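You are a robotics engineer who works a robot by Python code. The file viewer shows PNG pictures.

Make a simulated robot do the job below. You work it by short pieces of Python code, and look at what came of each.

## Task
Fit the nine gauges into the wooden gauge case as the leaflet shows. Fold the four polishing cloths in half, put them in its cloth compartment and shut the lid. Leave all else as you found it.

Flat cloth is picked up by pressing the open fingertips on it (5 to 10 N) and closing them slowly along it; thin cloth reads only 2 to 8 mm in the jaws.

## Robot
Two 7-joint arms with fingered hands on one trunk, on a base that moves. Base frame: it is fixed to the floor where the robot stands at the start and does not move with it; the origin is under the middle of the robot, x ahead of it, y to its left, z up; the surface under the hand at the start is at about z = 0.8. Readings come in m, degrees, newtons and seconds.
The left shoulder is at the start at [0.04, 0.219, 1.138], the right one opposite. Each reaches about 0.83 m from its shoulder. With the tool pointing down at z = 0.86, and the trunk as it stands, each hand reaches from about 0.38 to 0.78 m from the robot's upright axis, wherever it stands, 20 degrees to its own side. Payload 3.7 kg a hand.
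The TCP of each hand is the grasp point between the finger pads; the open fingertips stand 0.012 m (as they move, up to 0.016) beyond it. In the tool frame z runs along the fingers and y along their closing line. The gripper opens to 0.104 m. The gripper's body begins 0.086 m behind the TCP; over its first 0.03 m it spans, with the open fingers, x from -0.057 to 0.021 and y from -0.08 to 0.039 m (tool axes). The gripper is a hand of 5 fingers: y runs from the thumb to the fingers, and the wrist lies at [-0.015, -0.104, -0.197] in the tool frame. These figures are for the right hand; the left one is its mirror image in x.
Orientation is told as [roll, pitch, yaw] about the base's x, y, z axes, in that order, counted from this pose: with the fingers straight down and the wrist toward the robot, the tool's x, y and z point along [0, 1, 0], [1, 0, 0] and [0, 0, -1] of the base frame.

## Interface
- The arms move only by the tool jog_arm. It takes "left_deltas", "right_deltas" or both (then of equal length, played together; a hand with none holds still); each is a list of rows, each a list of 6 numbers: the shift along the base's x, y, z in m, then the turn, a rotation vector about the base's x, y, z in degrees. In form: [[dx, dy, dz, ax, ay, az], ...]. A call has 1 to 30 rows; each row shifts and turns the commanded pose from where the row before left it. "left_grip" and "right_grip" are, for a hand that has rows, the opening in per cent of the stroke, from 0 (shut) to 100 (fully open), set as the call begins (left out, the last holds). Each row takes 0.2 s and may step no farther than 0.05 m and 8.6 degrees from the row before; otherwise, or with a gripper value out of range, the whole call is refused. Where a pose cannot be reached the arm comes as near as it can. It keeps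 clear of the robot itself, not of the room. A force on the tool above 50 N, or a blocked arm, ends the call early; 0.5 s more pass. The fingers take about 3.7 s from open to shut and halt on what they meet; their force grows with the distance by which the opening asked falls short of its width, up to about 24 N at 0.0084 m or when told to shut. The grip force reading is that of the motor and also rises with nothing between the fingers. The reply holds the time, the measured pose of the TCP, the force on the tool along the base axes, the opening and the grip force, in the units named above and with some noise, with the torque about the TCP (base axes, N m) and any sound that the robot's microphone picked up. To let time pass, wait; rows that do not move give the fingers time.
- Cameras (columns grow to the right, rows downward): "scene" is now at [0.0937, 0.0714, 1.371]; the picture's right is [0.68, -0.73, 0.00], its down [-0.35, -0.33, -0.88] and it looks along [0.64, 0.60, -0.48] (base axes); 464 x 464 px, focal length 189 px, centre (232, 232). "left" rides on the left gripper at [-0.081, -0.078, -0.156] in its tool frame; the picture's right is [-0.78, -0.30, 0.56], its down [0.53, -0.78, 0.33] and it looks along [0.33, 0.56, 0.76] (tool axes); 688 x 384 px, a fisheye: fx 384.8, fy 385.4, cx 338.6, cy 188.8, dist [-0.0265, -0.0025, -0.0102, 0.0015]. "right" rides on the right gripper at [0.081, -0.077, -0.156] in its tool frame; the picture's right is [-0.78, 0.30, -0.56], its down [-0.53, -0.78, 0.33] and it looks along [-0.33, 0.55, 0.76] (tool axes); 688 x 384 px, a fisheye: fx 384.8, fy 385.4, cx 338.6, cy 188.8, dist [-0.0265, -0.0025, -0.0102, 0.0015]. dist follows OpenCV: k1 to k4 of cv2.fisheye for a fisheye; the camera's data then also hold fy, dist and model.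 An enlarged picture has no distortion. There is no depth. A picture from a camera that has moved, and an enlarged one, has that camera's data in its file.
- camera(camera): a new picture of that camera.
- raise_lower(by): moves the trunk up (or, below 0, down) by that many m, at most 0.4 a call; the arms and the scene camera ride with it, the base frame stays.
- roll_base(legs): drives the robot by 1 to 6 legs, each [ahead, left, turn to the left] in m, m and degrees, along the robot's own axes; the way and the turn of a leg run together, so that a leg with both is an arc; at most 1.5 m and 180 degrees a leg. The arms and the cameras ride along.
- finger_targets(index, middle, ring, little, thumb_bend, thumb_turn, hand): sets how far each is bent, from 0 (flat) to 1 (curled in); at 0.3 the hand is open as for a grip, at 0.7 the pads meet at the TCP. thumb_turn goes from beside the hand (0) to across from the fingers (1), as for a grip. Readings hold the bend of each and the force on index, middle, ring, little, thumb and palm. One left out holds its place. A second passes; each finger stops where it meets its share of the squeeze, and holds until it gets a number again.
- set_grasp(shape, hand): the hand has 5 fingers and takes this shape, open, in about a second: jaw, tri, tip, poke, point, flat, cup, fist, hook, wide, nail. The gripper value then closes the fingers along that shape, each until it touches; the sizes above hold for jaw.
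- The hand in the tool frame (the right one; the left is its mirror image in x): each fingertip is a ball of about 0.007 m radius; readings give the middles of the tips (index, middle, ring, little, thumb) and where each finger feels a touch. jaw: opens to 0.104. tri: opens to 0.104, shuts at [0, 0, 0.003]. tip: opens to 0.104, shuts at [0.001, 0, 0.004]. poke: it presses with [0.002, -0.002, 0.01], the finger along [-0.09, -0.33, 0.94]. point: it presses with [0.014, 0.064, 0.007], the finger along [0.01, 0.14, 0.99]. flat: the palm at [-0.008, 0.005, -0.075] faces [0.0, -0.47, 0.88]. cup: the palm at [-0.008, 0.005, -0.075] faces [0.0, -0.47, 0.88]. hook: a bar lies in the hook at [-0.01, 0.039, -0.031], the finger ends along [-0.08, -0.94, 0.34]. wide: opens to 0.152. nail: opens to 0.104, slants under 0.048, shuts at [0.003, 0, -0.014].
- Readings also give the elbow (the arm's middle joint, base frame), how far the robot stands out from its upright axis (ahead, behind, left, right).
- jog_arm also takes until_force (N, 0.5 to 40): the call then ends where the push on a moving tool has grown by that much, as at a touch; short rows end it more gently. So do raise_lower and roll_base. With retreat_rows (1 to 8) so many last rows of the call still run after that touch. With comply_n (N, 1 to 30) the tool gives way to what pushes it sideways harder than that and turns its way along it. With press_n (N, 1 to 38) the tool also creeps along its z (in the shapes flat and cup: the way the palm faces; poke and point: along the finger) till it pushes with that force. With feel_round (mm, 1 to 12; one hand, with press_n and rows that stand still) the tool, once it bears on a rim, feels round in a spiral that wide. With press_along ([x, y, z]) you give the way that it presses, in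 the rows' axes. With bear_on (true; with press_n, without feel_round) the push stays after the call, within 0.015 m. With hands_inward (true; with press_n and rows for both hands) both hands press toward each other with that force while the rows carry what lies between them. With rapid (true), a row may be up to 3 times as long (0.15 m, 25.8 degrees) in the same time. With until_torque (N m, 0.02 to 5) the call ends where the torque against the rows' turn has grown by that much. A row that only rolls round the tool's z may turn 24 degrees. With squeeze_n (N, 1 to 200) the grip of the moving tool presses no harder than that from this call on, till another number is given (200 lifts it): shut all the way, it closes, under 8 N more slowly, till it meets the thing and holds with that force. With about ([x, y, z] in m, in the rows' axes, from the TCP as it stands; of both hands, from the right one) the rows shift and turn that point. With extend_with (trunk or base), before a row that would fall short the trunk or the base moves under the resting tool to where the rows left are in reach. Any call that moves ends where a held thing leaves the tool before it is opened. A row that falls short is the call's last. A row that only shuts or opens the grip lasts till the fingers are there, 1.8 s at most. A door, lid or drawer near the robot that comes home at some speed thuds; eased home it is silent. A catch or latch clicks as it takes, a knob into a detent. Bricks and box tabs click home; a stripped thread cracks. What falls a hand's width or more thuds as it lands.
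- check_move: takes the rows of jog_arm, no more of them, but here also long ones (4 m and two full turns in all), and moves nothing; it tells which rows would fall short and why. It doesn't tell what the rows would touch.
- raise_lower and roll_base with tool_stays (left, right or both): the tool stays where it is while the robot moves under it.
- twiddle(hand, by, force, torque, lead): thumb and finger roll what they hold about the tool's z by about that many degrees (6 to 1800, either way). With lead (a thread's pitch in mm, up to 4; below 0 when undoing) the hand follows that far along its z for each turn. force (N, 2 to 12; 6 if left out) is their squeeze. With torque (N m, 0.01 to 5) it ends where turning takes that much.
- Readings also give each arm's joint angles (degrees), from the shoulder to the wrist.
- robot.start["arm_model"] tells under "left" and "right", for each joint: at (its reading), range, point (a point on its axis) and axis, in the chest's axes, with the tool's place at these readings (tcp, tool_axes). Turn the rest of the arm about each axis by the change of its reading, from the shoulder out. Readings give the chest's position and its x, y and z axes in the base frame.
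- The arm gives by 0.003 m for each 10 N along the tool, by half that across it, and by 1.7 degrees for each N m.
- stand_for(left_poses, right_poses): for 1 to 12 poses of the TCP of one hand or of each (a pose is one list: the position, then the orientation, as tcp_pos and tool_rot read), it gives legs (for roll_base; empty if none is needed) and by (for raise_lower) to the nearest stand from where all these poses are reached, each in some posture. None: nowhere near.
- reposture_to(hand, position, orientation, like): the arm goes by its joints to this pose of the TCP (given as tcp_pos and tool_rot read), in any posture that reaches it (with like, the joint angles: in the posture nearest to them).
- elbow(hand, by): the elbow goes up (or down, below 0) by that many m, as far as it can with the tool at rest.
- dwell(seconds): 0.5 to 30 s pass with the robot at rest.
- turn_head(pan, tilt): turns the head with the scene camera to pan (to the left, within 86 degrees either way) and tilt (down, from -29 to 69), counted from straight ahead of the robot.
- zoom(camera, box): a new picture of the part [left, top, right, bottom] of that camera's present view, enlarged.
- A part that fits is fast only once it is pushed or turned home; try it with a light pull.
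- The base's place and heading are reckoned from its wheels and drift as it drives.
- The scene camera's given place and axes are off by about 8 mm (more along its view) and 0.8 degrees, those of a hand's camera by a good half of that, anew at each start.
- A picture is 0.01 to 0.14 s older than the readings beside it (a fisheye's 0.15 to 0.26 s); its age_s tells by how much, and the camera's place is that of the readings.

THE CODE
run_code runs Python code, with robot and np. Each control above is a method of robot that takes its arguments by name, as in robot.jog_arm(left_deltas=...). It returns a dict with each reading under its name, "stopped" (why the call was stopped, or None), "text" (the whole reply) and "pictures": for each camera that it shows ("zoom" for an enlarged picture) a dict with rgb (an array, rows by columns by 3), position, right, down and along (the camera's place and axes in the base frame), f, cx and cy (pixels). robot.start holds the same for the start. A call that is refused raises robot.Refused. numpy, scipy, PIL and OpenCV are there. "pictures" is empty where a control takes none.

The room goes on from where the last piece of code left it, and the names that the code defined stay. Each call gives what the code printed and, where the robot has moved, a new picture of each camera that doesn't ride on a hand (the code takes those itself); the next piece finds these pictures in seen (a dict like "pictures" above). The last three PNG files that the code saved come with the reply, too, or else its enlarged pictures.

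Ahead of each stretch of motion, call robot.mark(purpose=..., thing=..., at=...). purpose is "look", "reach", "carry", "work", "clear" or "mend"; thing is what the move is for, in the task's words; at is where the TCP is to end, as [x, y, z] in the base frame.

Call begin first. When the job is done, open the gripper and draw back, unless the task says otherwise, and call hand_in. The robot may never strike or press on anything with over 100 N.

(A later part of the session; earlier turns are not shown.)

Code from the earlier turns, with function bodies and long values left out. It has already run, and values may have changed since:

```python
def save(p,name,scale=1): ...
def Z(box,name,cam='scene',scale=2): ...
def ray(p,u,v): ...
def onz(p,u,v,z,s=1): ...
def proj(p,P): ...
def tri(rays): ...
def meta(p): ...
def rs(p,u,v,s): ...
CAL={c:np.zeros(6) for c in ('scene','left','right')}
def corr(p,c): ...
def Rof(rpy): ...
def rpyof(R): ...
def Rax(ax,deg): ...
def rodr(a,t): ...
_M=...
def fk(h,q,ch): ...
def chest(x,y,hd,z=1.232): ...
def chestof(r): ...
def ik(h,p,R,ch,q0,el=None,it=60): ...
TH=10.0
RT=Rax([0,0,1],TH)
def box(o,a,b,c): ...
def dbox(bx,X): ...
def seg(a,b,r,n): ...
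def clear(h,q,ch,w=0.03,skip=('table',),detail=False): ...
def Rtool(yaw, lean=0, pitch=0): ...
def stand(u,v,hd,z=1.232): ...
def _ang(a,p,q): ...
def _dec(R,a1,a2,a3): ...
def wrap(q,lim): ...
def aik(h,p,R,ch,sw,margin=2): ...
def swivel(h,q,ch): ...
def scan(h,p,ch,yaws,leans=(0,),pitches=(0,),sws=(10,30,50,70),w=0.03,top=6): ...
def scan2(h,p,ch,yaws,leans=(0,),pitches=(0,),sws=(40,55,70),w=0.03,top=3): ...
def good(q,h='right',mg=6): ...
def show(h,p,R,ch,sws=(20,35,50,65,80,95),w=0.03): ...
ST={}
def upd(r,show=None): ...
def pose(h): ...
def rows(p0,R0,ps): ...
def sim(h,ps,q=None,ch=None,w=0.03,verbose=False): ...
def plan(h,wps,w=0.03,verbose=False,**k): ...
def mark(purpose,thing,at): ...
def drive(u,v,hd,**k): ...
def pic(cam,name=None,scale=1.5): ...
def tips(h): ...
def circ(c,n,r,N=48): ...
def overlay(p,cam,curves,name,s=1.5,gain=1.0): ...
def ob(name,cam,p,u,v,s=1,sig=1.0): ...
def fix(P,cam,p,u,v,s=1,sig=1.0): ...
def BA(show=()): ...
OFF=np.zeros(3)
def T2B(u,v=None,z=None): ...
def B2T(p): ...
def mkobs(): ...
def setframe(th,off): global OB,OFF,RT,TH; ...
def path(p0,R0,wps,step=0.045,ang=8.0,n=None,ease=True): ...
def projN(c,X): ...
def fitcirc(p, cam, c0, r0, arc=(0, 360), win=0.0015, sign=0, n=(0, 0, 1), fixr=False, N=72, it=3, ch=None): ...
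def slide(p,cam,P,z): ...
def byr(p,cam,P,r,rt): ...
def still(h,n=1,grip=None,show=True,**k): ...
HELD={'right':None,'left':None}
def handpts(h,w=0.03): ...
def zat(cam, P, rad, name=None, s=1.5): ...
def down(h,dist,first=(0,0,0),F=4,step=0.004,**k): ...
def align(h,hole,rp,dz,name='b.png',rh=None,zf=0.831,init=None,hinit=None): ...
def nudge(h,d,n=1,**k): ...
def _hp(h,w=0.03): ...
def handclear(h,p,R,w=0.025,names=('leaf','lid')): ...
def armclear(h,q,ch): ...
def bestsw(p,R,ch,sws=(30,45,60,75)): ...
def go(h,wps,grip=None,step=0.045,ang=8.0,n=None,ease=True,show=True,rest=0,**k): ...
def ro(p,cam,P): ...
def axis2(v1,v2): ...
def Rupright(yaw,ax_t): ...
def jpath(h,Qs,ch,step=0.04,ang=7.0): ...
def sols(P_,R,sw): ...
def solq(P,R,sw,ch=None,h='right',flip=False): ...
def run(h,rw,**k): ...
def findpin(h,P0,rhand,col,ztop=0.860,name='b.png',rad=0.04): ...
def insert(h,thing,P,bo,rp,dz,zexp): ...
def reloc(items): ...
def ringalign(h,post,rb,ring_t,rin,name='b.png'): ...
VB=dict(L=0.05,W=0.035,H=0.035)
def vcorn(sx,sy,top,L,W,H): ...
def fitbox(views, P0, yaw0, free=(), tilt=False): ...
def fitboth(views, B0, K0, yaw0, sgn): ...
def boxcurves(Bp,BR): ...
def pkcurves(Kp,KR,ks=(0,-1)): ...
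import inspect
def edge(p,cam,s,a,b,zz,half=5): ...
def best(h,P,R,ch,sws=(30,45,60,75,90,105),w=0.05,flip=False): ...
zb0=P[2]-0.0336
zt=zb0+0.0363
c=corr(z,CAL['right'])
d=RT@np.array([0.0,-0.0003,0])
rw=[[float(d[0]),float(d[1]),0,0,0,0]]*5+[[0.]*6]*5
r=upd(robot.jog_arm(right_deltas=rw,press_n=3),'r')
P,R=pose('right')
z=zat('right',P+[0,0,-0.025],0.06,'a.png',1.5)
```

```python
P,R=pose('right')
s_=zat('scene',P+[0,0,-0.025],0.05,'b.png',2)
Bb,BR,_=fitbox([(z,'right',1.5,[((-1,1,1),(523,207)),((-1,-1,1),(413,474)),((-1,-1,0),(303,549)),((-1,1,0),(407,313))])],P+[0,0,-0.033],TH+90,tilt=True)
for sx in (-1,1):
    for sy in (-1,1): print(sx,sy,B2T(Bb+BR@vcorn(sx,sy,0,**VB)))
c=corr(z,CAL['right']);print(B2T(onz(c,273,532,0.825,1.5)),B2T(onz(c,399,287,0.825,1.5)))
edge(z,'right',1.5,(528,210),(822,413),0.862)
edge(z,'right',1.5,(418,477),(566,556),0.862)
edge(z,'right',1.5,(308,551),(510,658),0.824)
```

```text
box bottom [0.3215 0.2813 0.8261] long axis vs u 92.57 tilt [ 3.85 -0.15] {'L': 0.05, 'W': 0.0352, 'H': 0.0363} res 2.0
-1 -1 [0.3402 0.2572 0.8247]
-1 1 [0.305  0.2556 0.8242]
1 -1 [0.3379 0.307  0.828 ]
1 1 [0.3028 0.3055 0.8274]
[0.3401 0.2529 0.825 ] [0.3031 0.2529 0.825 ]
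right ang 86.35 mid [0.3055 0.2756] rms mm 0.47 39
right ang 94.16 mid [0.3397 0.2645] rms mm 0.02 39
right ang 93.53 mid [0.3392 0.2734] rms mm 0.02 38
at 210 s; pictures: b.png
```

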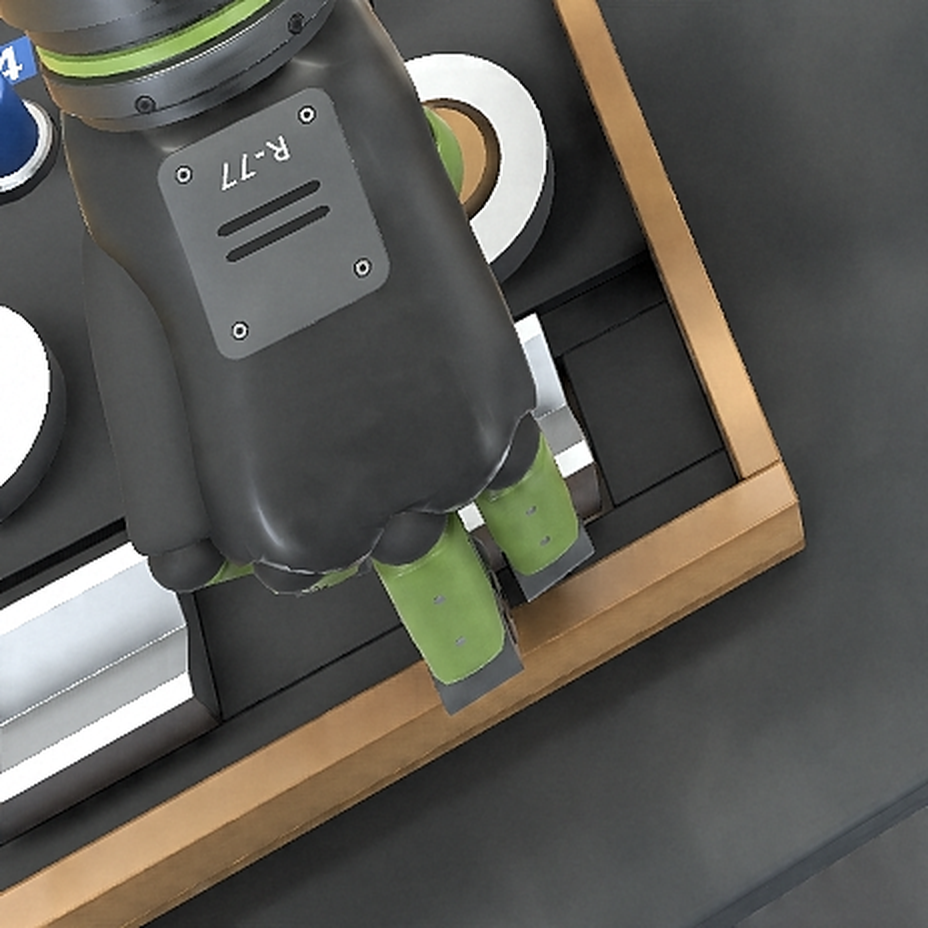

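```python
d=RT@np.array([0.0,-0.0011,0])
rw=[[float(d[0]),float(d[1]),0.0007,0,0,-0.5],[float(d[0]),float(d[1]),0,0,0,-0.4],[0.]*6]
r=upd(robot.jog_arm(right_deltas=rw),'r')
P,R=pose('right')
z=zat('right',P+[0,0,-0.025],0.06,'a.png',1.5)
```

```text
right T [0.3198 0.2772 0.859 ] rot [0.0, 0.1, -171.3] F [0.1, 1.3, -4.4] w 0.0277 gf 19.8 ff [9.8, 8.4, 0.1, 0.0, 18.4, 0.1] q [78.9, 19.7, -109.9, 96.7, -65.5, 74.0, 74.5] sw 81
>> None ["right joints allow a turn about the tool's z of: [70.0, -200.0]"]
at 211 s; pictures: scene, a.png
```

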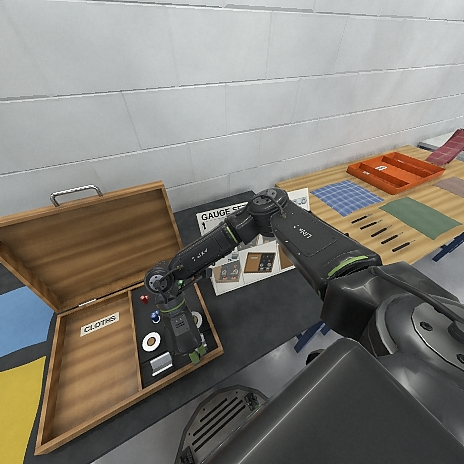

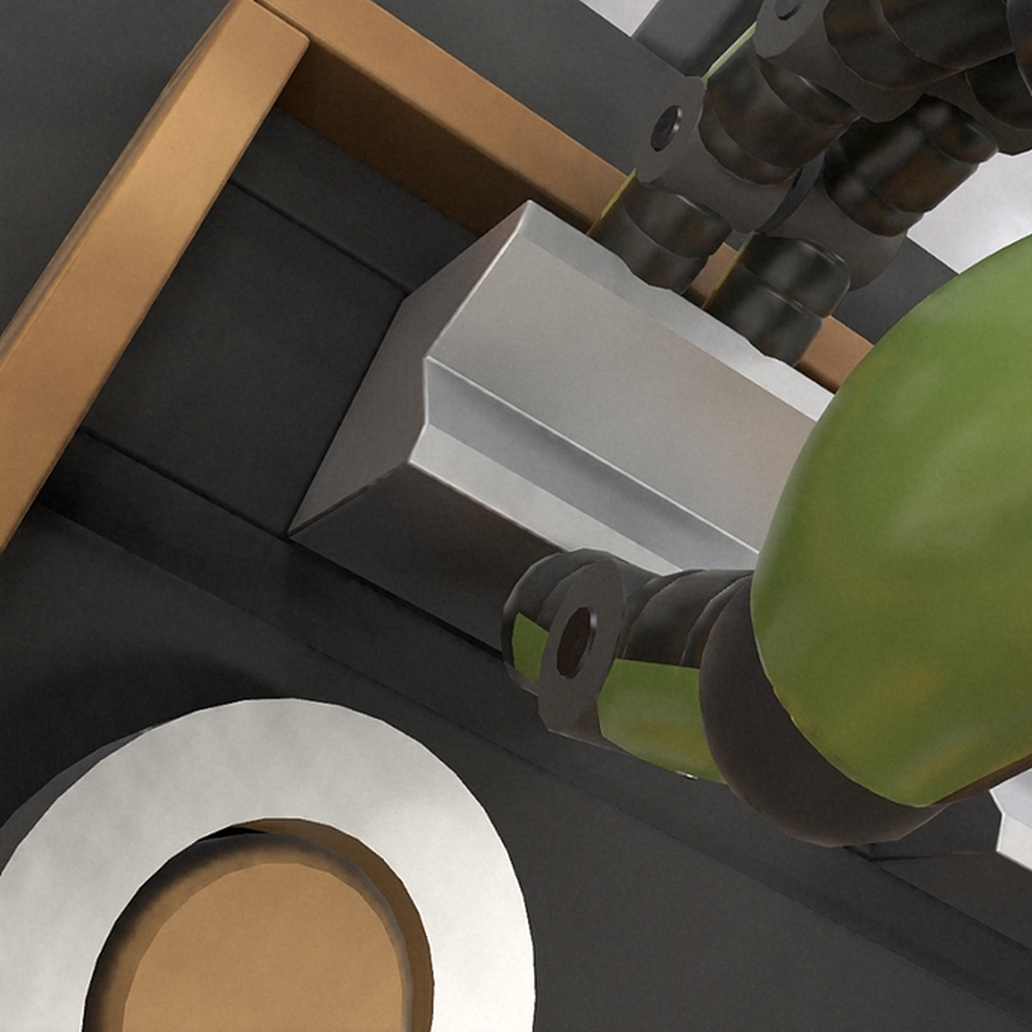

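```python
rw=[[0,0,-0.0015,0,0,0],[0,0,-0.002,0,0,0]]+[[0,0,-0.003,0,0,0]]*4
r=upd(robot.jog_arm(right_deltas=rw,until_force=6),'r')
P,R=pose('right')
z=zat('right',P+[0,0,-0.025],0.06,'a.png',1.5)
```

```text
right T [0.3197 0.2778 0.8476] rot [0.0, 0.1, -171.3] F [-0.3, 2.2, -4.0] w 0.0277 gf 20.1 ff [9.7, 8.6, 0.0, 0.0, 18.5, 0.0] q [77.6, 19.1, -110.5, 95.2, -66.3, 73.5, 73.7] sw 81
>> stopped in row 6 (right hand): the force on the tool changed by as much as was asked; the commanded pose now lies on the row's line, as far along as the tool got ["right joints allow a turn about the tool's z of: [70.0, -200.0]", "stopped in row 6 (right hand): the force on the tool changed by as much as was asked; the commanded pose now lies on the row's line, as far along as the tool got"]
at 213 s; pictures: scene, a.png
```

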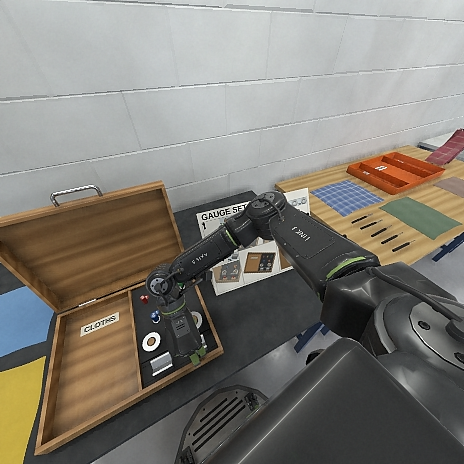

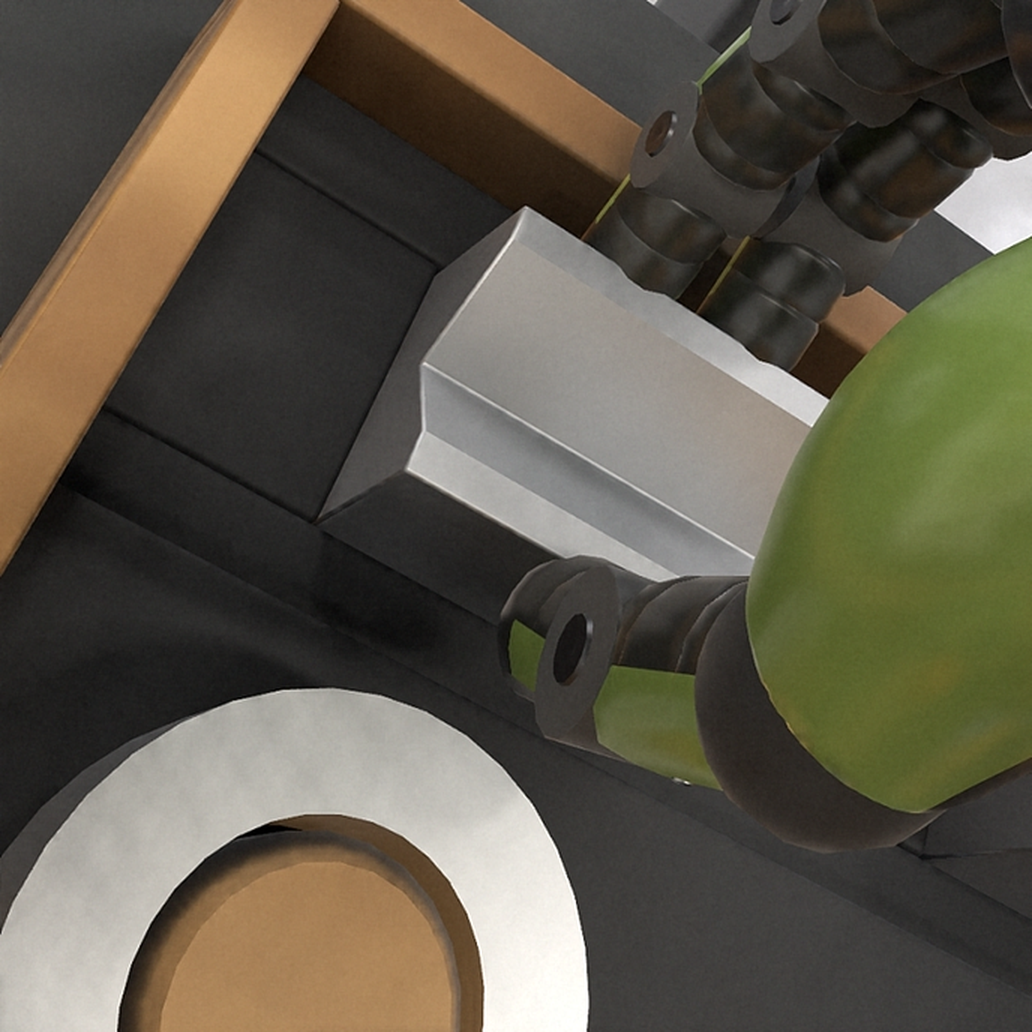

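```python
print(robot.start['arm_model']['left']['at'],robot.start['arm_model']['left']['range'])
def Rc(h,lean=0,tilt=0):
    # cloth pinch: closing line along v; lean>0: wrist toward the robot; tilt>0: hand's top toward -v
    return Rax(RT@[1,0,0],tilt)@Rax(RT@[0,1,0],-lean)@Rtool(90 if h=='right' else -90)
for h in ('right','left'):
    R=Rc(h,20,10); w=np.array([-0.015 if h=='right' else 0.015,-0.104,-0.197]); print(h,RT.T@R@w)
def allq(h,P,R,ch,sws=(20,35,50,65,80,95,110,125)):
    out=[]
    for sw in sws:
        for q in aik(h,P,R,ch,sw):
            L=_M[h]['lim']; m=np.minimum(q-L[:,0],L[:,1]-q).min(); out.append((round(m),sw,q.round(0).astype(int).tolist()))
    return out
ch=stand(0.0,0.7,0)
print(allq('right',T2B(0.295,0.81,0.82),Rc('right'),ch)); print(allq('left',T2B(0.455,0.81,0.82),Rc('left'),ch))
```

```text
[52.16, 111.92, -16.43, 120.1, 107.94, -79.36, 22.2] [[-66.0, 170.0], [-23.0, 147.0], [-147.0, 147.0], [2.0, 144.0], [-164.0, 164.0], [-115.0, 115.0], [-172.0, 172.0]]
right [-0.0533 -0.1355  0.1693]
left [-0.0533  0.0694  0.2054]
[(3, 50, [94, -5, -139, 103, -161, 13, -102]), (8, 50, [94, -5, -139, 103, 19, -13, 78]), (18, 65, [86, 3, -129, 103, -134, 20, -139]), (18, 65, [86, 3, -129, 103, 45, -20, 41]), (14, 80, [76, 9, -118, 103, -126, 29, -158]), (29, 80, [76, 9, -118, 103, 54, -29, 22]), (36, 95, [66, 13, -106, 103, 55, -39, 10]), (38, 110, [54, 15, -93, 103, 54, -49, -1]), (38, 125, [43, 15, -80, 103, 50, -59, -10])]
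[(10, 50, [92, 29, -137, 84, -21, 26, 89]), (5, 50, [92, 29, -137, 84, 159, -26, -91]), (26, 65, [83, 35, -121, 84, -47, 32, 106]), (26, 65, [83, 35, -121, 84, 133, -32, -74]), (44, 80, [72, 39, -103, 84, -66, 41, 116]), (44, 80, [72, 39, -103, 84, 114, -41, -64]), (52, 95, [59, 39, -84, 84, -80, 51, 120]), (60, 95, [59, 39, -84, 84, 100, -51, -60]), (51, 110, [47, 37, -65, 84, -91, 61, 121]), (54, 110, [47, 37, -65, 84, 89, -61, -59]), (44, 125, [38, 31, -48, 84, -101, 71, 120]), (44, 125, [38, 31, -48, 84, 79, -71, -60])]
at 213 s; pictures: none, as the robot has not moved
```

```python
def flipq(h,P,R,ch,sws=(50,65,80,95,110,125)):
    return [(a[1],a[0],a[2]) for a in allq(h,P,R,ch,sws) if a[2][5]<0 and a[2][0]>-20]
d=0.078
def both(name,uc,vc,z,ch,lean=0,tilt=0):
    for h,sg in (('right',-1),('left',1)):
        o=flipq(h,T2B(uc+sg*d,vc,z),Rc(h,lean,tilt),ch,(65,95,125))
        print(name,h[0],o)
for st,zz in (((0.0,0.77,-20),1.11),):
    ch=stand(*st,z=zz); print(st)
    both('yel',0.375,0.81,0.82,ch); both('yelH',0.375,0.81,0.97,ch); both('whi',0.375,1.095,0.82,ch); both('whiH',0.375,1.095,0.97,ch); both('cmpH',0.4345,0.6,0.96,ch); both('cmp',0.4345,0.48,0.84,ch,0,12)
ch=stand(0.08,0.82,-20,z=1.11)
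both('blu',0.672,0.81,0.82,ch); both('bluH',0.62,0.81,0.97,ch);both('cmpH',0.4345,0.6,0.96,ch); both('cmp',0.4345,0.48,0.84,ch,0,12)
```

```text
(0.0, 0.77, -20)
yel r [(65, 24, [100, 1, -117, 107, 102, -25, -14]), (95, 31, [78, 8, -96, 107, 83, -50, -13]), (125, 29, [54, 6, -74, 107, 70, -74, -19])]
yel l [(65, 13, [110, 59, -134, 113, 115, -28, -39]), (95, 31, [59, 64, -71, 113, 92, -53, -30]), (125, 31, [27, 48, -25, 113, 78, -79, -32])]
yelH r [(65, 29, [115, 6, -102, 109, 124, -39, -21]), (95, 30, [91, 7, -81, 109, 100, -62, -9]), (125, 22, [69, -1, -60, 109, 83, -87, -8])]
yelH l [(65, 4, [140, 56, -143, 115, 135, -42, -41]), (95, 29, [93, 66, -82, 115, 109, -64, -24]), (125, 25, [53, 52, -30, 115, 93, -90, -18])]
whi r []
whi l [(65, 25, [29, 99, -56, 96, 139, -58, -94]), (95, 3, [140, 106, -144, 96, 114, -77, -79]), (125, 16, [-12, 56, 31, 96, 94, -99, -74])]
whiH r []
whiH l [(65, 14, [21, 115, -35, 97, 150, -71, -89]), (95, 29, [82, 100, -73, 97, 128, -86, -71]), (125, 8, [-7, 71, 39, 97, 110, -107, -59])]
cmpH r [(65, 19, [117, 31, -117, 102, 145, -53, -64]), (95, 42, [91, 35, -82, 102, 118, -71, -46]), (125, 21, [67, 26, -50, 102, 99, -94, -38])]
cmpH l [(65, 31, [111, 24, -116, 81, 130, -44, -29]), (95, 50, [91, 27, -83, 81, 101, -62, -18]), (125, 33, [72, 20, -52, 81, 78, -82, -18])]
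cmp r [(65, 9, [99, 44, -123, 87, 155, -60, -100]), (95, 38, [71, 48, -80, 87, 126, -73, -82]), (125, 23, [48, 38, -41, 87, 104, -92, -73])]
cmp l [(65, 13, [92, -10, -115, 36, 126, -55, -33]), (95, 15, [83, -8, -88, 36, 96, -64, -29]), (125, 13, [75, -10, -60, 36, 68, -74, -31])]
blu r [(65, 10, [89, -13, -117, 41, 148, -58, -75]), (95, 13, [80, -10, -90, 41, 116, -66, -67]), (125, 10, [69, -13, -64, 41, 87, -76, -65])]
blu l [(65, 15, [89, 27, -116, 39, 149, -59, -77]), (95, 37, [78, 29, -82, 39, 117, -67, -70]), (125, 37, [69, 25, -49, 39, 88, -77, -67])]
bluH r [(65, 19, [108, -1, -108, 67, 145, -58, -58]), (95, 23, [93, 0, -83, 67, 115, -71, -45]), (125, 18, [78, -5, -58, 67, 90, -88, -42])]
bluH l [(65, 18, [113, 37, -123, 66, 146, -59, -60]), (95, 43, [93, 41, -85, 66, 116, -72, -47]), (125, 27, [75, 35, -48, 66, 90, -88, -44])]
cmpH r [(65, 19, [128, 46, -127, 118, 145, -52, -67]), (95, 26, [91, 53, -81, 118, 121, -72, -47]), (125, 19, [59, 40, -41, 118, 106, -96, -36])]
cmpH l [(65, 35, [112, 18, -112, 91, 116, -39, -6]), (95, 44, [91, 21, -83, 91, 91, -61, 0]), (125, 33, [71, 13, -55, 91, 71, -82, -3])]
cmp r [(65, 13, [106, 59, -131, 98, 151, -62, -103]), (95, 38, [61, 63, -70, 98, 126, -77, -85]), (125, 17, [33, 48, -25, 98, 106, -98, -75])]
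cmp l [(65, 8, [94, -15, -114, 45, 119, -51, -17]), (95, 10, [83, -13, -89, 45, 89, -62, -14]), (125, 8, [72, -15, -64, 45, 63, -74, -17])]
at 213 s; pictures: none, as the robot has not moved
```

```python
HELD['right']=None
P,R=pose('right')
wps=[(P+[0,0,0.03],R),(T2B(0.33,0.27,0.95),Rtool(178)),(T2B(0.37,0.25,1.06),Rtool(170,0,-10))]
p0,R0=pose('right');ps=path(p0,R0,wps);qe=sim('right',ps,w=0.06,verbose=True)
print(robot.check_move(right_deltas=rows(p0,R0,ps))['text'].split('\n')[0])
ql=np.array(ST['left_joint angles'])
for t in np.linspace(0,1,5):
    ch=stand(0.02+t*(0.0-0.02),0.30+t*0.40,6+t*(-18-6)); print(clear('right',qe,ch,0.06), B2T(fk('right',qe,ch)[0]),clear('left',ql,ch,0.1),B2T(fk('left',ql,ch)[0]))
ch=stand(0,0.70,-18,1.11)
qt=np.array(flipq('right',T2B(0.297,0.81,0.90),Rc('right'),ch,(95,))[0][2],float);print(qt)
for t in np.linspace(0,1,11):
    q=qe+(qt-qe)*t;print(B2T(fk('right',q,ch)[0]),clear('right',q,ch,0.06))
```

```text
0 [0.3197 0.2778 0.8721] [  80.   20. -109.   97.  -65.   75.   76.] 81 0.128 leaf/hand 0.0
1 [0.3235 0.2748 0.9163] [  85.   22. -106.  101.  -61.   77.   78.] 81 0.147 leaf/hand 0.0
2 [0.3321 0.2687 0.9596] [  89.   24. -103.  102.  -56.   81.   80.] 82 0.159 leaf/hand 0.0
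3 [0.3445 0.2619 1.0019] [  91.   27. -100.  100.  -49.   86.   79.] 83 0.144 lid/arm 0.0
4 [0.3613 0.2539 1.0424] [ 94.  28. -98.  95. -43.  92.  79.] 84 0.124 lid/arm 0.0
5 [0.37 0.25 1.06] [ 95.  29. -97.  93. -40.  95.  79.] 84 0.117 lid/arm 0.0
sim worst (np.float64(0.117), 'lid/arm', 5) err 0.0 end q [ 95.  29. -97.  93. -40.  95.  79.] sw 84 rows 6
every row is in reach
(np.float64(0.11951373400295544), 'lid/arm') [0.3659 0.2554 1.0565] (np.float64(0.3194243835687443), 'lid/hand') [0.29   0.7385 1.2477]
(np.float64(0.13163876278811065), 'lid/arm') [0.3543 0.3194 1.0565] (np.float64(0.30865216853742383), 'lid/hand') [0.3294 0.8078 1.2477]
(np.float64(0.14876510327544606), 'lid/arm') [0.339  0.3844 1.0565] (np.float64(0.31507292613122706), 'lid/hand') [0.3653 0.8727 1.2477]
(np.float64(0.17090097523420367), 'lid/arm') [0.3201 0.4507 1.0565] (np.float64(0.3348453081961887), 'lid/hand') [0.3973 0.9336 1.2477]
(np.float64(0.19795361920903265), 'lid/arm') [0.2978 0.5185 1.0565] (np.float64(0.36361752087808713), 'lid/hand') [0.425  0.9907 1.2477]
[ 85.  -3. -88. 103.  87. -56.  -3.]
[0.2978 0.5185 0.9345] (np.float64(0.1756864330505612), 'lid/arm')
[0.3052 0.6121 0.9621] (np.float64(0.1782868357736183), 'lid/arm')
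[0.3202 0.6898 1.0038] (np.float64(0.1828399446986786), 'lid/arm')
[0.3451 0.7481 1.0458] (np.float64(0.18929477470187456), 'lid/arm')
[0.3773 0.7883 1.0745] (np.float64(0.1975875618524855), 'lid/arm')
[0.4096 0.8146 1.0809] (np.float64(0.20764231760539148), 'lid/arm')
[0.4316 0.8312 1.0627] (np.float64(0.2128975904359407), 'lid/hand')
[0.4337 0.8405 1.0246] (np.float64(0.21883746005426505), 'lid/hand')
[0.4104 0.8421 0.9771] (np.float64(0.2335406682434083), 'table/arm')
[0.3623 0.8335 0.9327] (np.float64(0.2284561302972517), 'table/arm')
[0.2973 0.812  0.9028] (np.float64(0.22348072288813087), 'table/arm')
at 213 s; pictures: scene
```

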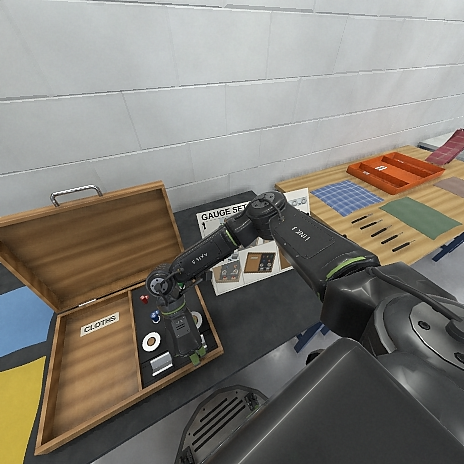

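```python
q0=np.array(ST['right_joint angles']);ch0=chestof(ST);ch1=stand(0,0.70,-18,1.11)
q1,_=ik('right',P+[0,0,0.05],R,ch0,q0)
for qm in ([88,18,-100,98,-40,40,65],[86,20,-98,95,-30,30,55],[84,22,-96,95,-20,20,45],[82,25,-94,95,0,10,35]):
    qm=np.array(qm,float);t,Rm,Pj,A=fk('right',qm,ch0)
    X=np.array([fk('right',qm+(qt-qm)*s,ch1)[0] for s in np.linspace(0,1,21)]);a,b=X[0],X[-1];n=(b-a)/np.linalg.norm(b-a);dev=np.linalg.norm(np.cross(X-a,n),axis=1).max()
    print(qm,B2T(t),clear('right',qm,ch0,0.06),'after',B2T(a),'dev',round(dev,3),'max u',max(B2T(x)[0] for x in X),'min z',X[:,2].min().round(3))
```

```text
[  88.   18. -100.   98.  -40.   40.   65.] [0.3574 0.4701 1.0257] (np.float64(0.1665709409695973), 'lid/arm') after [0.3759 0.7248 0.9007] dev 0.159 max u 0.44344727872119943 min z 0.901
[ 86.  20. -98.  95. -30.  30.  55.] [0.41   0.4937 1.0571] (np.float64(0.14447029465259126), 'lid/arm') after [0.4335 0.7249 0.9322] dev 0.113 max u 0.4735286087622952 min z 0.903
[ 84.  22. -96.  95. -20.  20.  45.] [0.452  0.5014 1.0839] (np.float64(0.13755313226296773), 'lid/arm') after [0.475  0.7148 0.959 ] dev 0.077 max u 0.4962159086116722 min z 0.903
[ 82.  25. -94.  95.   0.  10.  35.] [0.5038 0.4872 1.1014] (np.float64(0.10281823884426321), 'lid/hand') after [0.5164 0.6808 0.9766] dev 0.062 max u 0.5221707218862865 min z 0.903
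at 213 s; pictures: none, as the robot has not moved
```

```python
ch1=stand(0,0.70,-18,1.232)
wps=[(P+[0,0,0.035],R),(T2B(0.325,0.31,0.93),Rtool(178,0,0)),(T2B(0.335,0.36,0.965),Rax(RT@[1,0,0],12)@Rtool(174,0,0))]
p0,R0=pose('right');ps=path(p0,R0,wps);qm=sim('right',ps,w=0.06,verbose=True)
X=np.array([fk('right',qm+(qt-qm)*s,ch1)[0] for s in np.linspace(0,1,11)]);a,b=X[0],X[-1];n=(b-a)/np.linalg.norm(b-a);print(np.linalg.norm(np.cross(X-a,n),axis=1).max());print(np.array([B2T(x) for x in X]))
for t in np.linspace(0,1,5):
    ch=stand(0.02+t*(0.0-0.02),0.30+t*0.40,6+t*(-18-6)); print(clear('right',qm,ch,0.06), B2T(fk('right',qm,ch)[0]))
```

```text
0 [0.3197 0.2778 0.8703] [  80.   20. -109.   97.  -65.   75.   75.] 81 0.127 leaf/hand 0.0
1 [0.3216 0.2895 0.9084] [  83.   19. -106.   99.  -61.   77.   79.] 82 0.148 leaf/hand 0.0
2 [0.3263 0.3172 0.9369] [  85.   17. -103.   97.  -58.   77.   81.] 83 0.162 leaf/arm 0.0
3 [0.332  0.3458 0.9582] [ 85.  17. -99.  97. -57.  74.  79.] 86 0.165 lid/arm 0.0
4 [0.335 0.36  0.965] [ 85.  17. -98.  96. -56.  73.  79.] 87 0.163 lid/arm 0.0
sim worst (np.float64(0.127), 'leaf/hand', 0) err 0.0 end q [ 85.  17. -98.  96. -56.  73.  79.] sw 87 rows 5
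0.15395646692366713
[[0.3108 0.6334 0.9617]
 [0.3053 0.7118 1.0061]
 [0.3131 0.7731 1.0588]
 [0.3341 0.8159 1.1073]
 [0.3636 0.8423 1.1405]
 [0.3933 0.856  1.1522]
 [0.4135 0.8607 1.1416]
 [0.4161 0.8588 1.1138]
 [0.3962 0.8509 1.0781]
 [0.3547 0.8358 1.0452]
 [0.2973 0.812  1.0248]]
(np.float64(0.16667687476889603), 'lid/arm') [0.331  0.3656 0.9617]
(np.float64(0.17096742207047821), 'lid/arm') [0.3312 0.4327 0.9617]
(np.float64(0.17976175968191438), 'lid/arm') [0.3278 0.4995 0.9617]
(np.float64(0.19301754665693083), 'lid/arm') [0.321  0.5662 0.9617]
(np.float64(0.21064356147640828), 'lid/arm') [0.3108 0.6334 0.9617]
at 213 s; pictures: none, as the robot has not moved
```

```python
P,R=pose('right')
mark('clear','second V-block in the right pocket',T2B(0.33,0.33,0.96))
still('right',2,grip=37)
r=upd(robot.jog_arm(right_deltas=[[0,0,0.008,0,0,0],[0,0,0.014,0,0,0]]),'r')
go('right',[(T2B(0.322,0.29,0.915),Rtool(179)),(T2B(0.33,0.33,0.96),Rax(RT@[1,0,0],10)@Rtool(175,0,0))],grip=56,step=0.035)
z=zat('right',T2B(0.32,0.3,0.83),0.09,'a.png',1.5)
```

```text
right T [0.3199 0.2766 0.8489] rot [0.1, 0.1, -171.3] F [1.6, 0.1, 0.4] w 0.0389 gf 0.2 ff [0.8, 1.1, 0.0, 0.0, 0.0, 0.0] q [77.8, 19.3, -110.4, 95.4, -66.3, 73.6, 73.9] sw 81
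>> None ["right joints allow a turn about the tool's z of: [70.0, -200.0]"]
right T [0.3191 0.277  0.8707] rot [0.1, 0.1, -171.3] F [0.0, -0.2, 0.1] w 0.0386 gf 0.1 ff [0.0, 0.0, 0.0, 0.0, 0.0, 0.0] q [80.0, 20.1, -109.2, 97.8, -64.8, 74.8, 75.5] sw 81
>> None ["right joints allow a turn about the tool's z of: [80.0, -210.0]"]
right T [0.3303 0.3297 0.9613] rot [-10.0, -1.0, -176.3] F [-0.1, -0.2, 0.2] w 0.0584 gf 0.0 ff [0.0, 0.0, 0.1, 0.1, 0.1, 0.0] q [85.2, 21.5, -99.0, 100.8, -56.9, 73.7, 78.6] sw 86
>> None ["right joints allow a turn about the tool's z of: [70.0, -320.0]"]
at 217 s; pictures: scene, a.png
```

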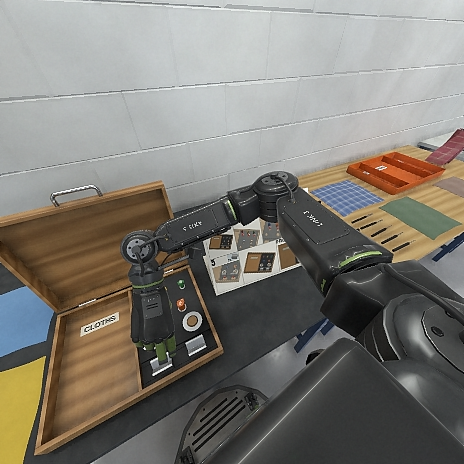

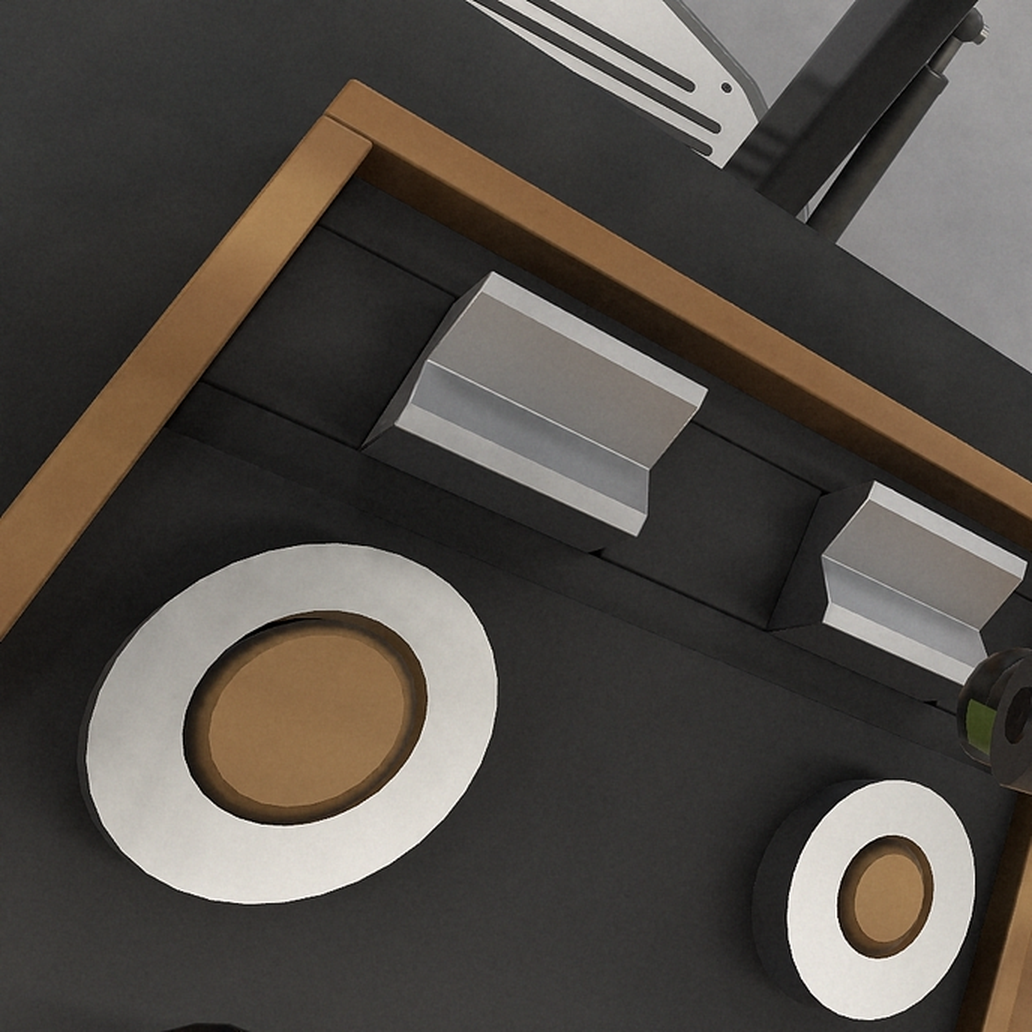

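```python
mark('reach','yellow polishing cloth',T2B(0.30,0.60,0.96))
drive(0.0,0.70,-18)
upd(robot.turn_head(pan=24,tilt=55))
s=pic('scene','a.png',2)
```

```text
base [0.0069 0.7028] -17.41267259083095 t 220.1
at 222 s; pictures: scene, a.png
```

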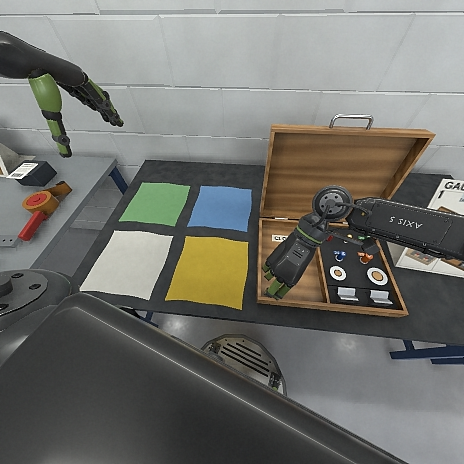

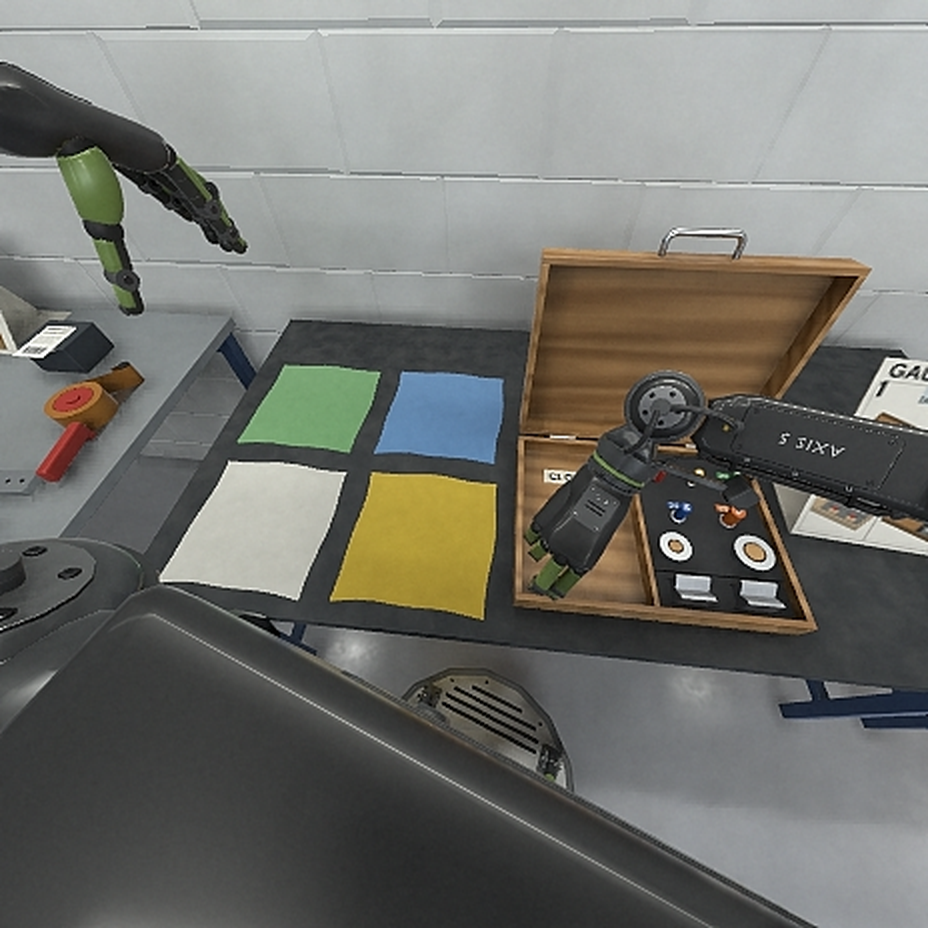

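```python
za=Z((250,165,420,335),'a.png'); zb=Z((158,222,258,322),'b.png'); zc=Z((255,105,440,290),'c.png')
zw=Z((75,210,180,315),'w.png'); zg=Z((112,165,197,250),'g.png'); zbl=Z((180,170,260,250),'bl.png')
za=Z((250,165,420,335),'a.png'); zb=Z((158,222,258,322),'b.png'); zc=Z((255,105,440,290),'c.png')
```

```text
at 222 s; pictures: a.png, b.png, c.png
```

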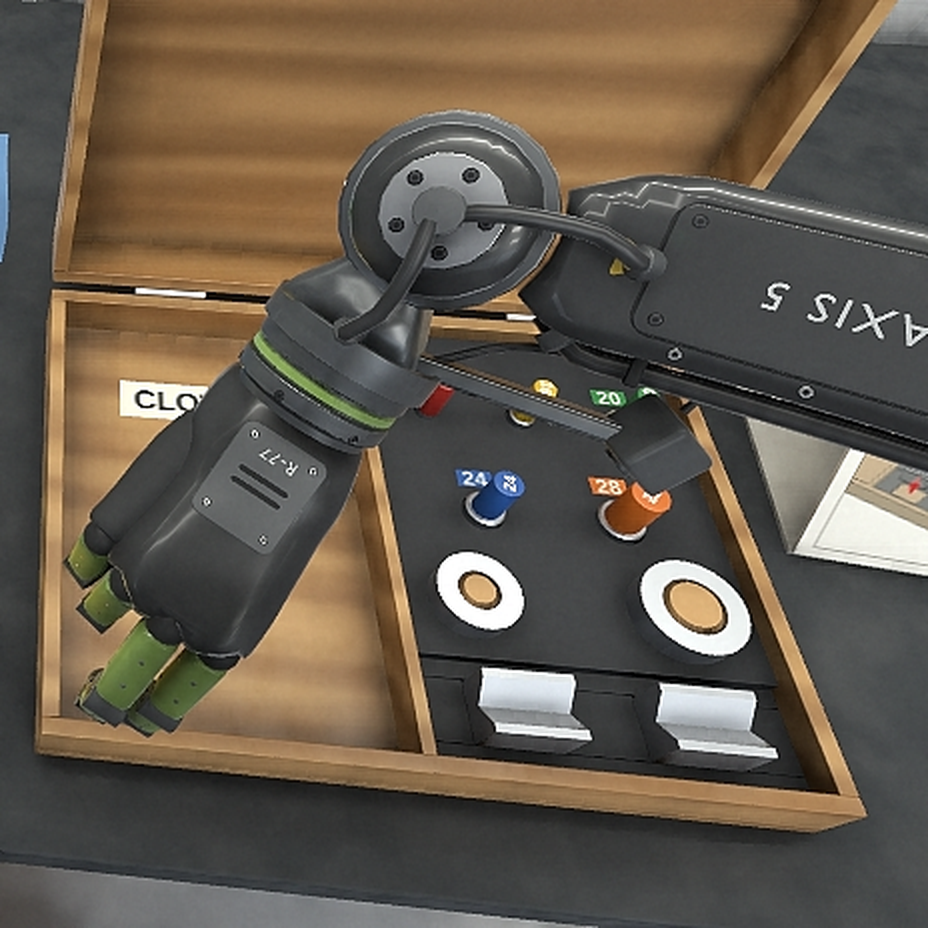

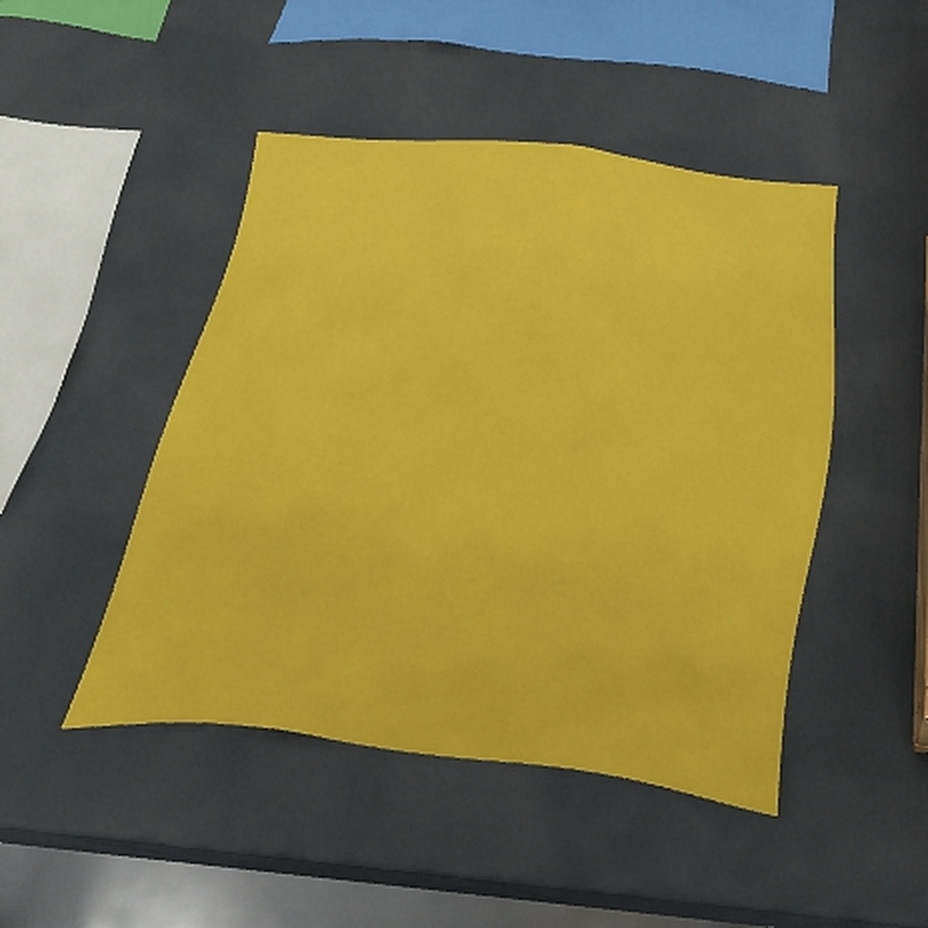

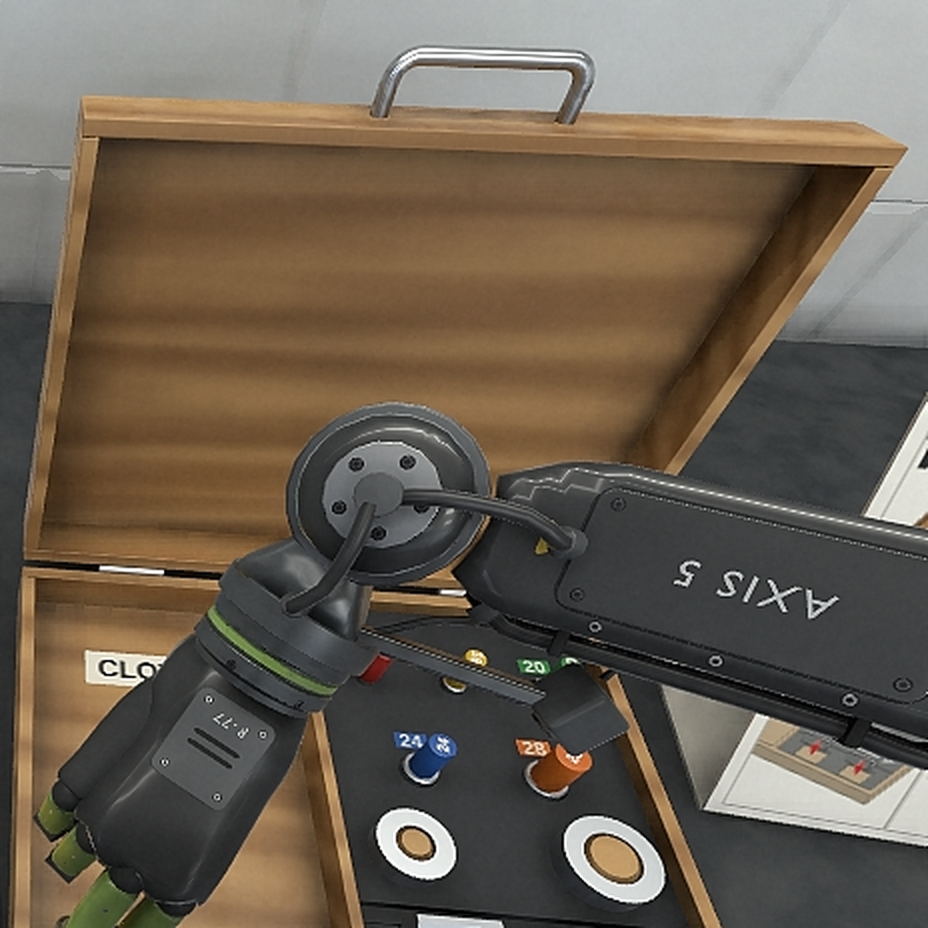

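```python
reloc([('postB','scene',za,697,604,2),('postS','scene',za,479,589,2),('leafLL','scene',za,790,554,2),('lidTRi','scene',zc,908,148,2),('lidTRo','scene',zc,863,123,2),((0.2753,0.2140,0.843),'scene',za,868,815,2)])
c=corr(za,CAL['scene'])
for n,(u,v,zz) in dict(FL=(35,733,.843),BL=(51,289,.843),divF=(430,754,.843),FLb=(35,753,.805)).items(): print(n,B2T(onz(c,u,v,zz,2)))
import cv2
from PIL import Image,ImageDraw
def ortho(p,cam,u0,u1,v0,v1,z,res=0.0005):
    c=corr(p,CAL[cam]); us=np.arange(u1,u0,-res); vs=np.arange(v1,v0,-res); U,V=np.meshgrid(us,vs,indexing='ij')
    Pw=np.stack([U,V,np.full_like(U,z)],-1)@RT.T+OFF; d=Pw-np.array(c['position'])
    x=d@np.array(c['right']);y=d@np.array(c['down']);w=d@np.array(c['along'])
    return cv2.remap(np.ascontiguousarray(p['rgb']),(c['cx']+c['f']*x/w).astype('f4'),(c['cy']+c['f']*y/w).astype('f4'),cv2.INTER_LINEAR)
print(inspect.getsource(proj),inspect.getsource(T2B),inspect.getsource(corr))
def outline(p,seed,z=0.807,thr=45,cam='scene'):
    c=corr(p,CAL[cam]);uv=proj(c,T2B(seed[0],seed[1],z)).astype(int);im=cv2.GaussianBlur(p['rgb'],(3,3),0).astype(float)
    col=im[uv[1]-3:uv[1]+4,uv[0]-3:uv[0]+4].mean((0,1));m=(np.linalg.norm(im-col,axis=2)<thr).astype('u1')
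    n,lab=cv2.connectedComponents(m);m=(lab==lab[uv[1],uv[0]]).astype('u1');ct=max(cv2.findContours(m,cv2.RETR_EXTERNAL,cv2.CHAIN_APPROX_NONE)[0],key=len)[:,0]
    W=np.array([B2T(onz(c,u,v,z,1))[:2] for u,v in ct]);M=cv2.moments((W*1000).astype('f4'));cen=np.array([M['m10'],M['m01']])/M['m00']/1000
    cs=[W[np.argmax(W@np.array(d))] for d in ((-1,-1),(-1,1),(1,1),(1,-1))]
    print('centre',cen.round(4),'area',round(abs(M['m00'])/1e6,4),'corners NR NL FL FR',np.round(cs,3).tolist());return W,cen,np.array(cs)
CL={}
for n,p,sd in (('yellow',zb,(0.375,0.81)),('white',zw,(0.375,1.095)),('green',zg,(0.672,1.095)),('blue',zbl,(0.672,0.81))):
    print(n,end=' ');CL[n]=outline(p,sd,thr=60 if n!='green' else 50)
im=Image.new('RGB',(1100,1100),'white');dr=ImageDraw.Draw(im)
for n,(W,cen,cs) in CL.items():
    dr.line([((1.24-v)*1900,(0.81-u)*1900) for u,v in W],fill='black')
im.save('a.png')
```

```text
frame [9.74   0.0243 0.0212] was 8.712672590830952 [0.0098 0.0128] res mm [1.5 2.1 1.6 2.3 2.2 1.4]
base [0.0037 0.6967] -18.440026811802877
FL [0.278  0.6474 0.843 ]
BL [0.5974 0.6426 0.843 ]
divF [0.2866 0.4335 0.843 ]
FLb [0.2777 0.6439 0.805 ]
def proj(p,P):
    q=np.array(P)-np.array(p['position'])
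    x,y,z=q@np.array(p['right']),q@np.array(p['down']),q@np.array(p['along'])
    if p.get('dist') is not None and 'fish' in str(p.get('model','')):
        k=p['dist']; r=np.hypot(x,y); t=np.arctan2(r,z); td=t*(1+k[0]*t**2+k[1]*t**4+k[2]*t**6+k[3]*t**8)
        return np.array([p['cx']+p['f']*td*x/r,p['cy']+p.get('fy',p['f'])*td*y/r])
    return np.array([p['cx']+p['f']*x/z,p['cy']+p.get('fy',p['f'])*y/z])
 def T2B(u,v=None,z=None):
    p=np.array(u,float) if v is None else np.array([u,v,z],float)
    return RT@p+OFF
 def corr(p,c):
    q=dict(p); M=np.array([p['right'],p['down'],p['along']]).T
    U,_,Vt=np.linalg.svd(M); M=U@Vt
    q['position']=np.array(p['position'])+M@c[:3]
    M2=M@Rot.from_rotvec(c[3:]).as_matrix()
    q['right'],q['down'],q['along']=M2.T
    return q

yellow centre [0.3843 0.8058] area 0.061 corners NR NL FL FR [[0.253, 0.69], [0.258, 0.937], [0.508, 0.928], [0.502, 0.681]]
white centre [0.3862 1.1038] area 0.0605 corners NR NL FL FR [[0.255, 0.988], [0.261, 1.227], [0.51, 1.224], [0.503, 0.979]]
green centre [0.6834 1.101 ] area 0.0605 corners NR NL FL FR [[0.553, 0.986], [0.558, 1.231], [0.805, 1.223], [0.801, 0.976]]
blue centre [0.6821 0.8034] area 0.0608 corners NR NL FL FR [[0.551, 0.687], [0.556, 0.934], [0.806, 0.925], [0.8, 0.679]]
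at 222 s; pictures: a.png
```

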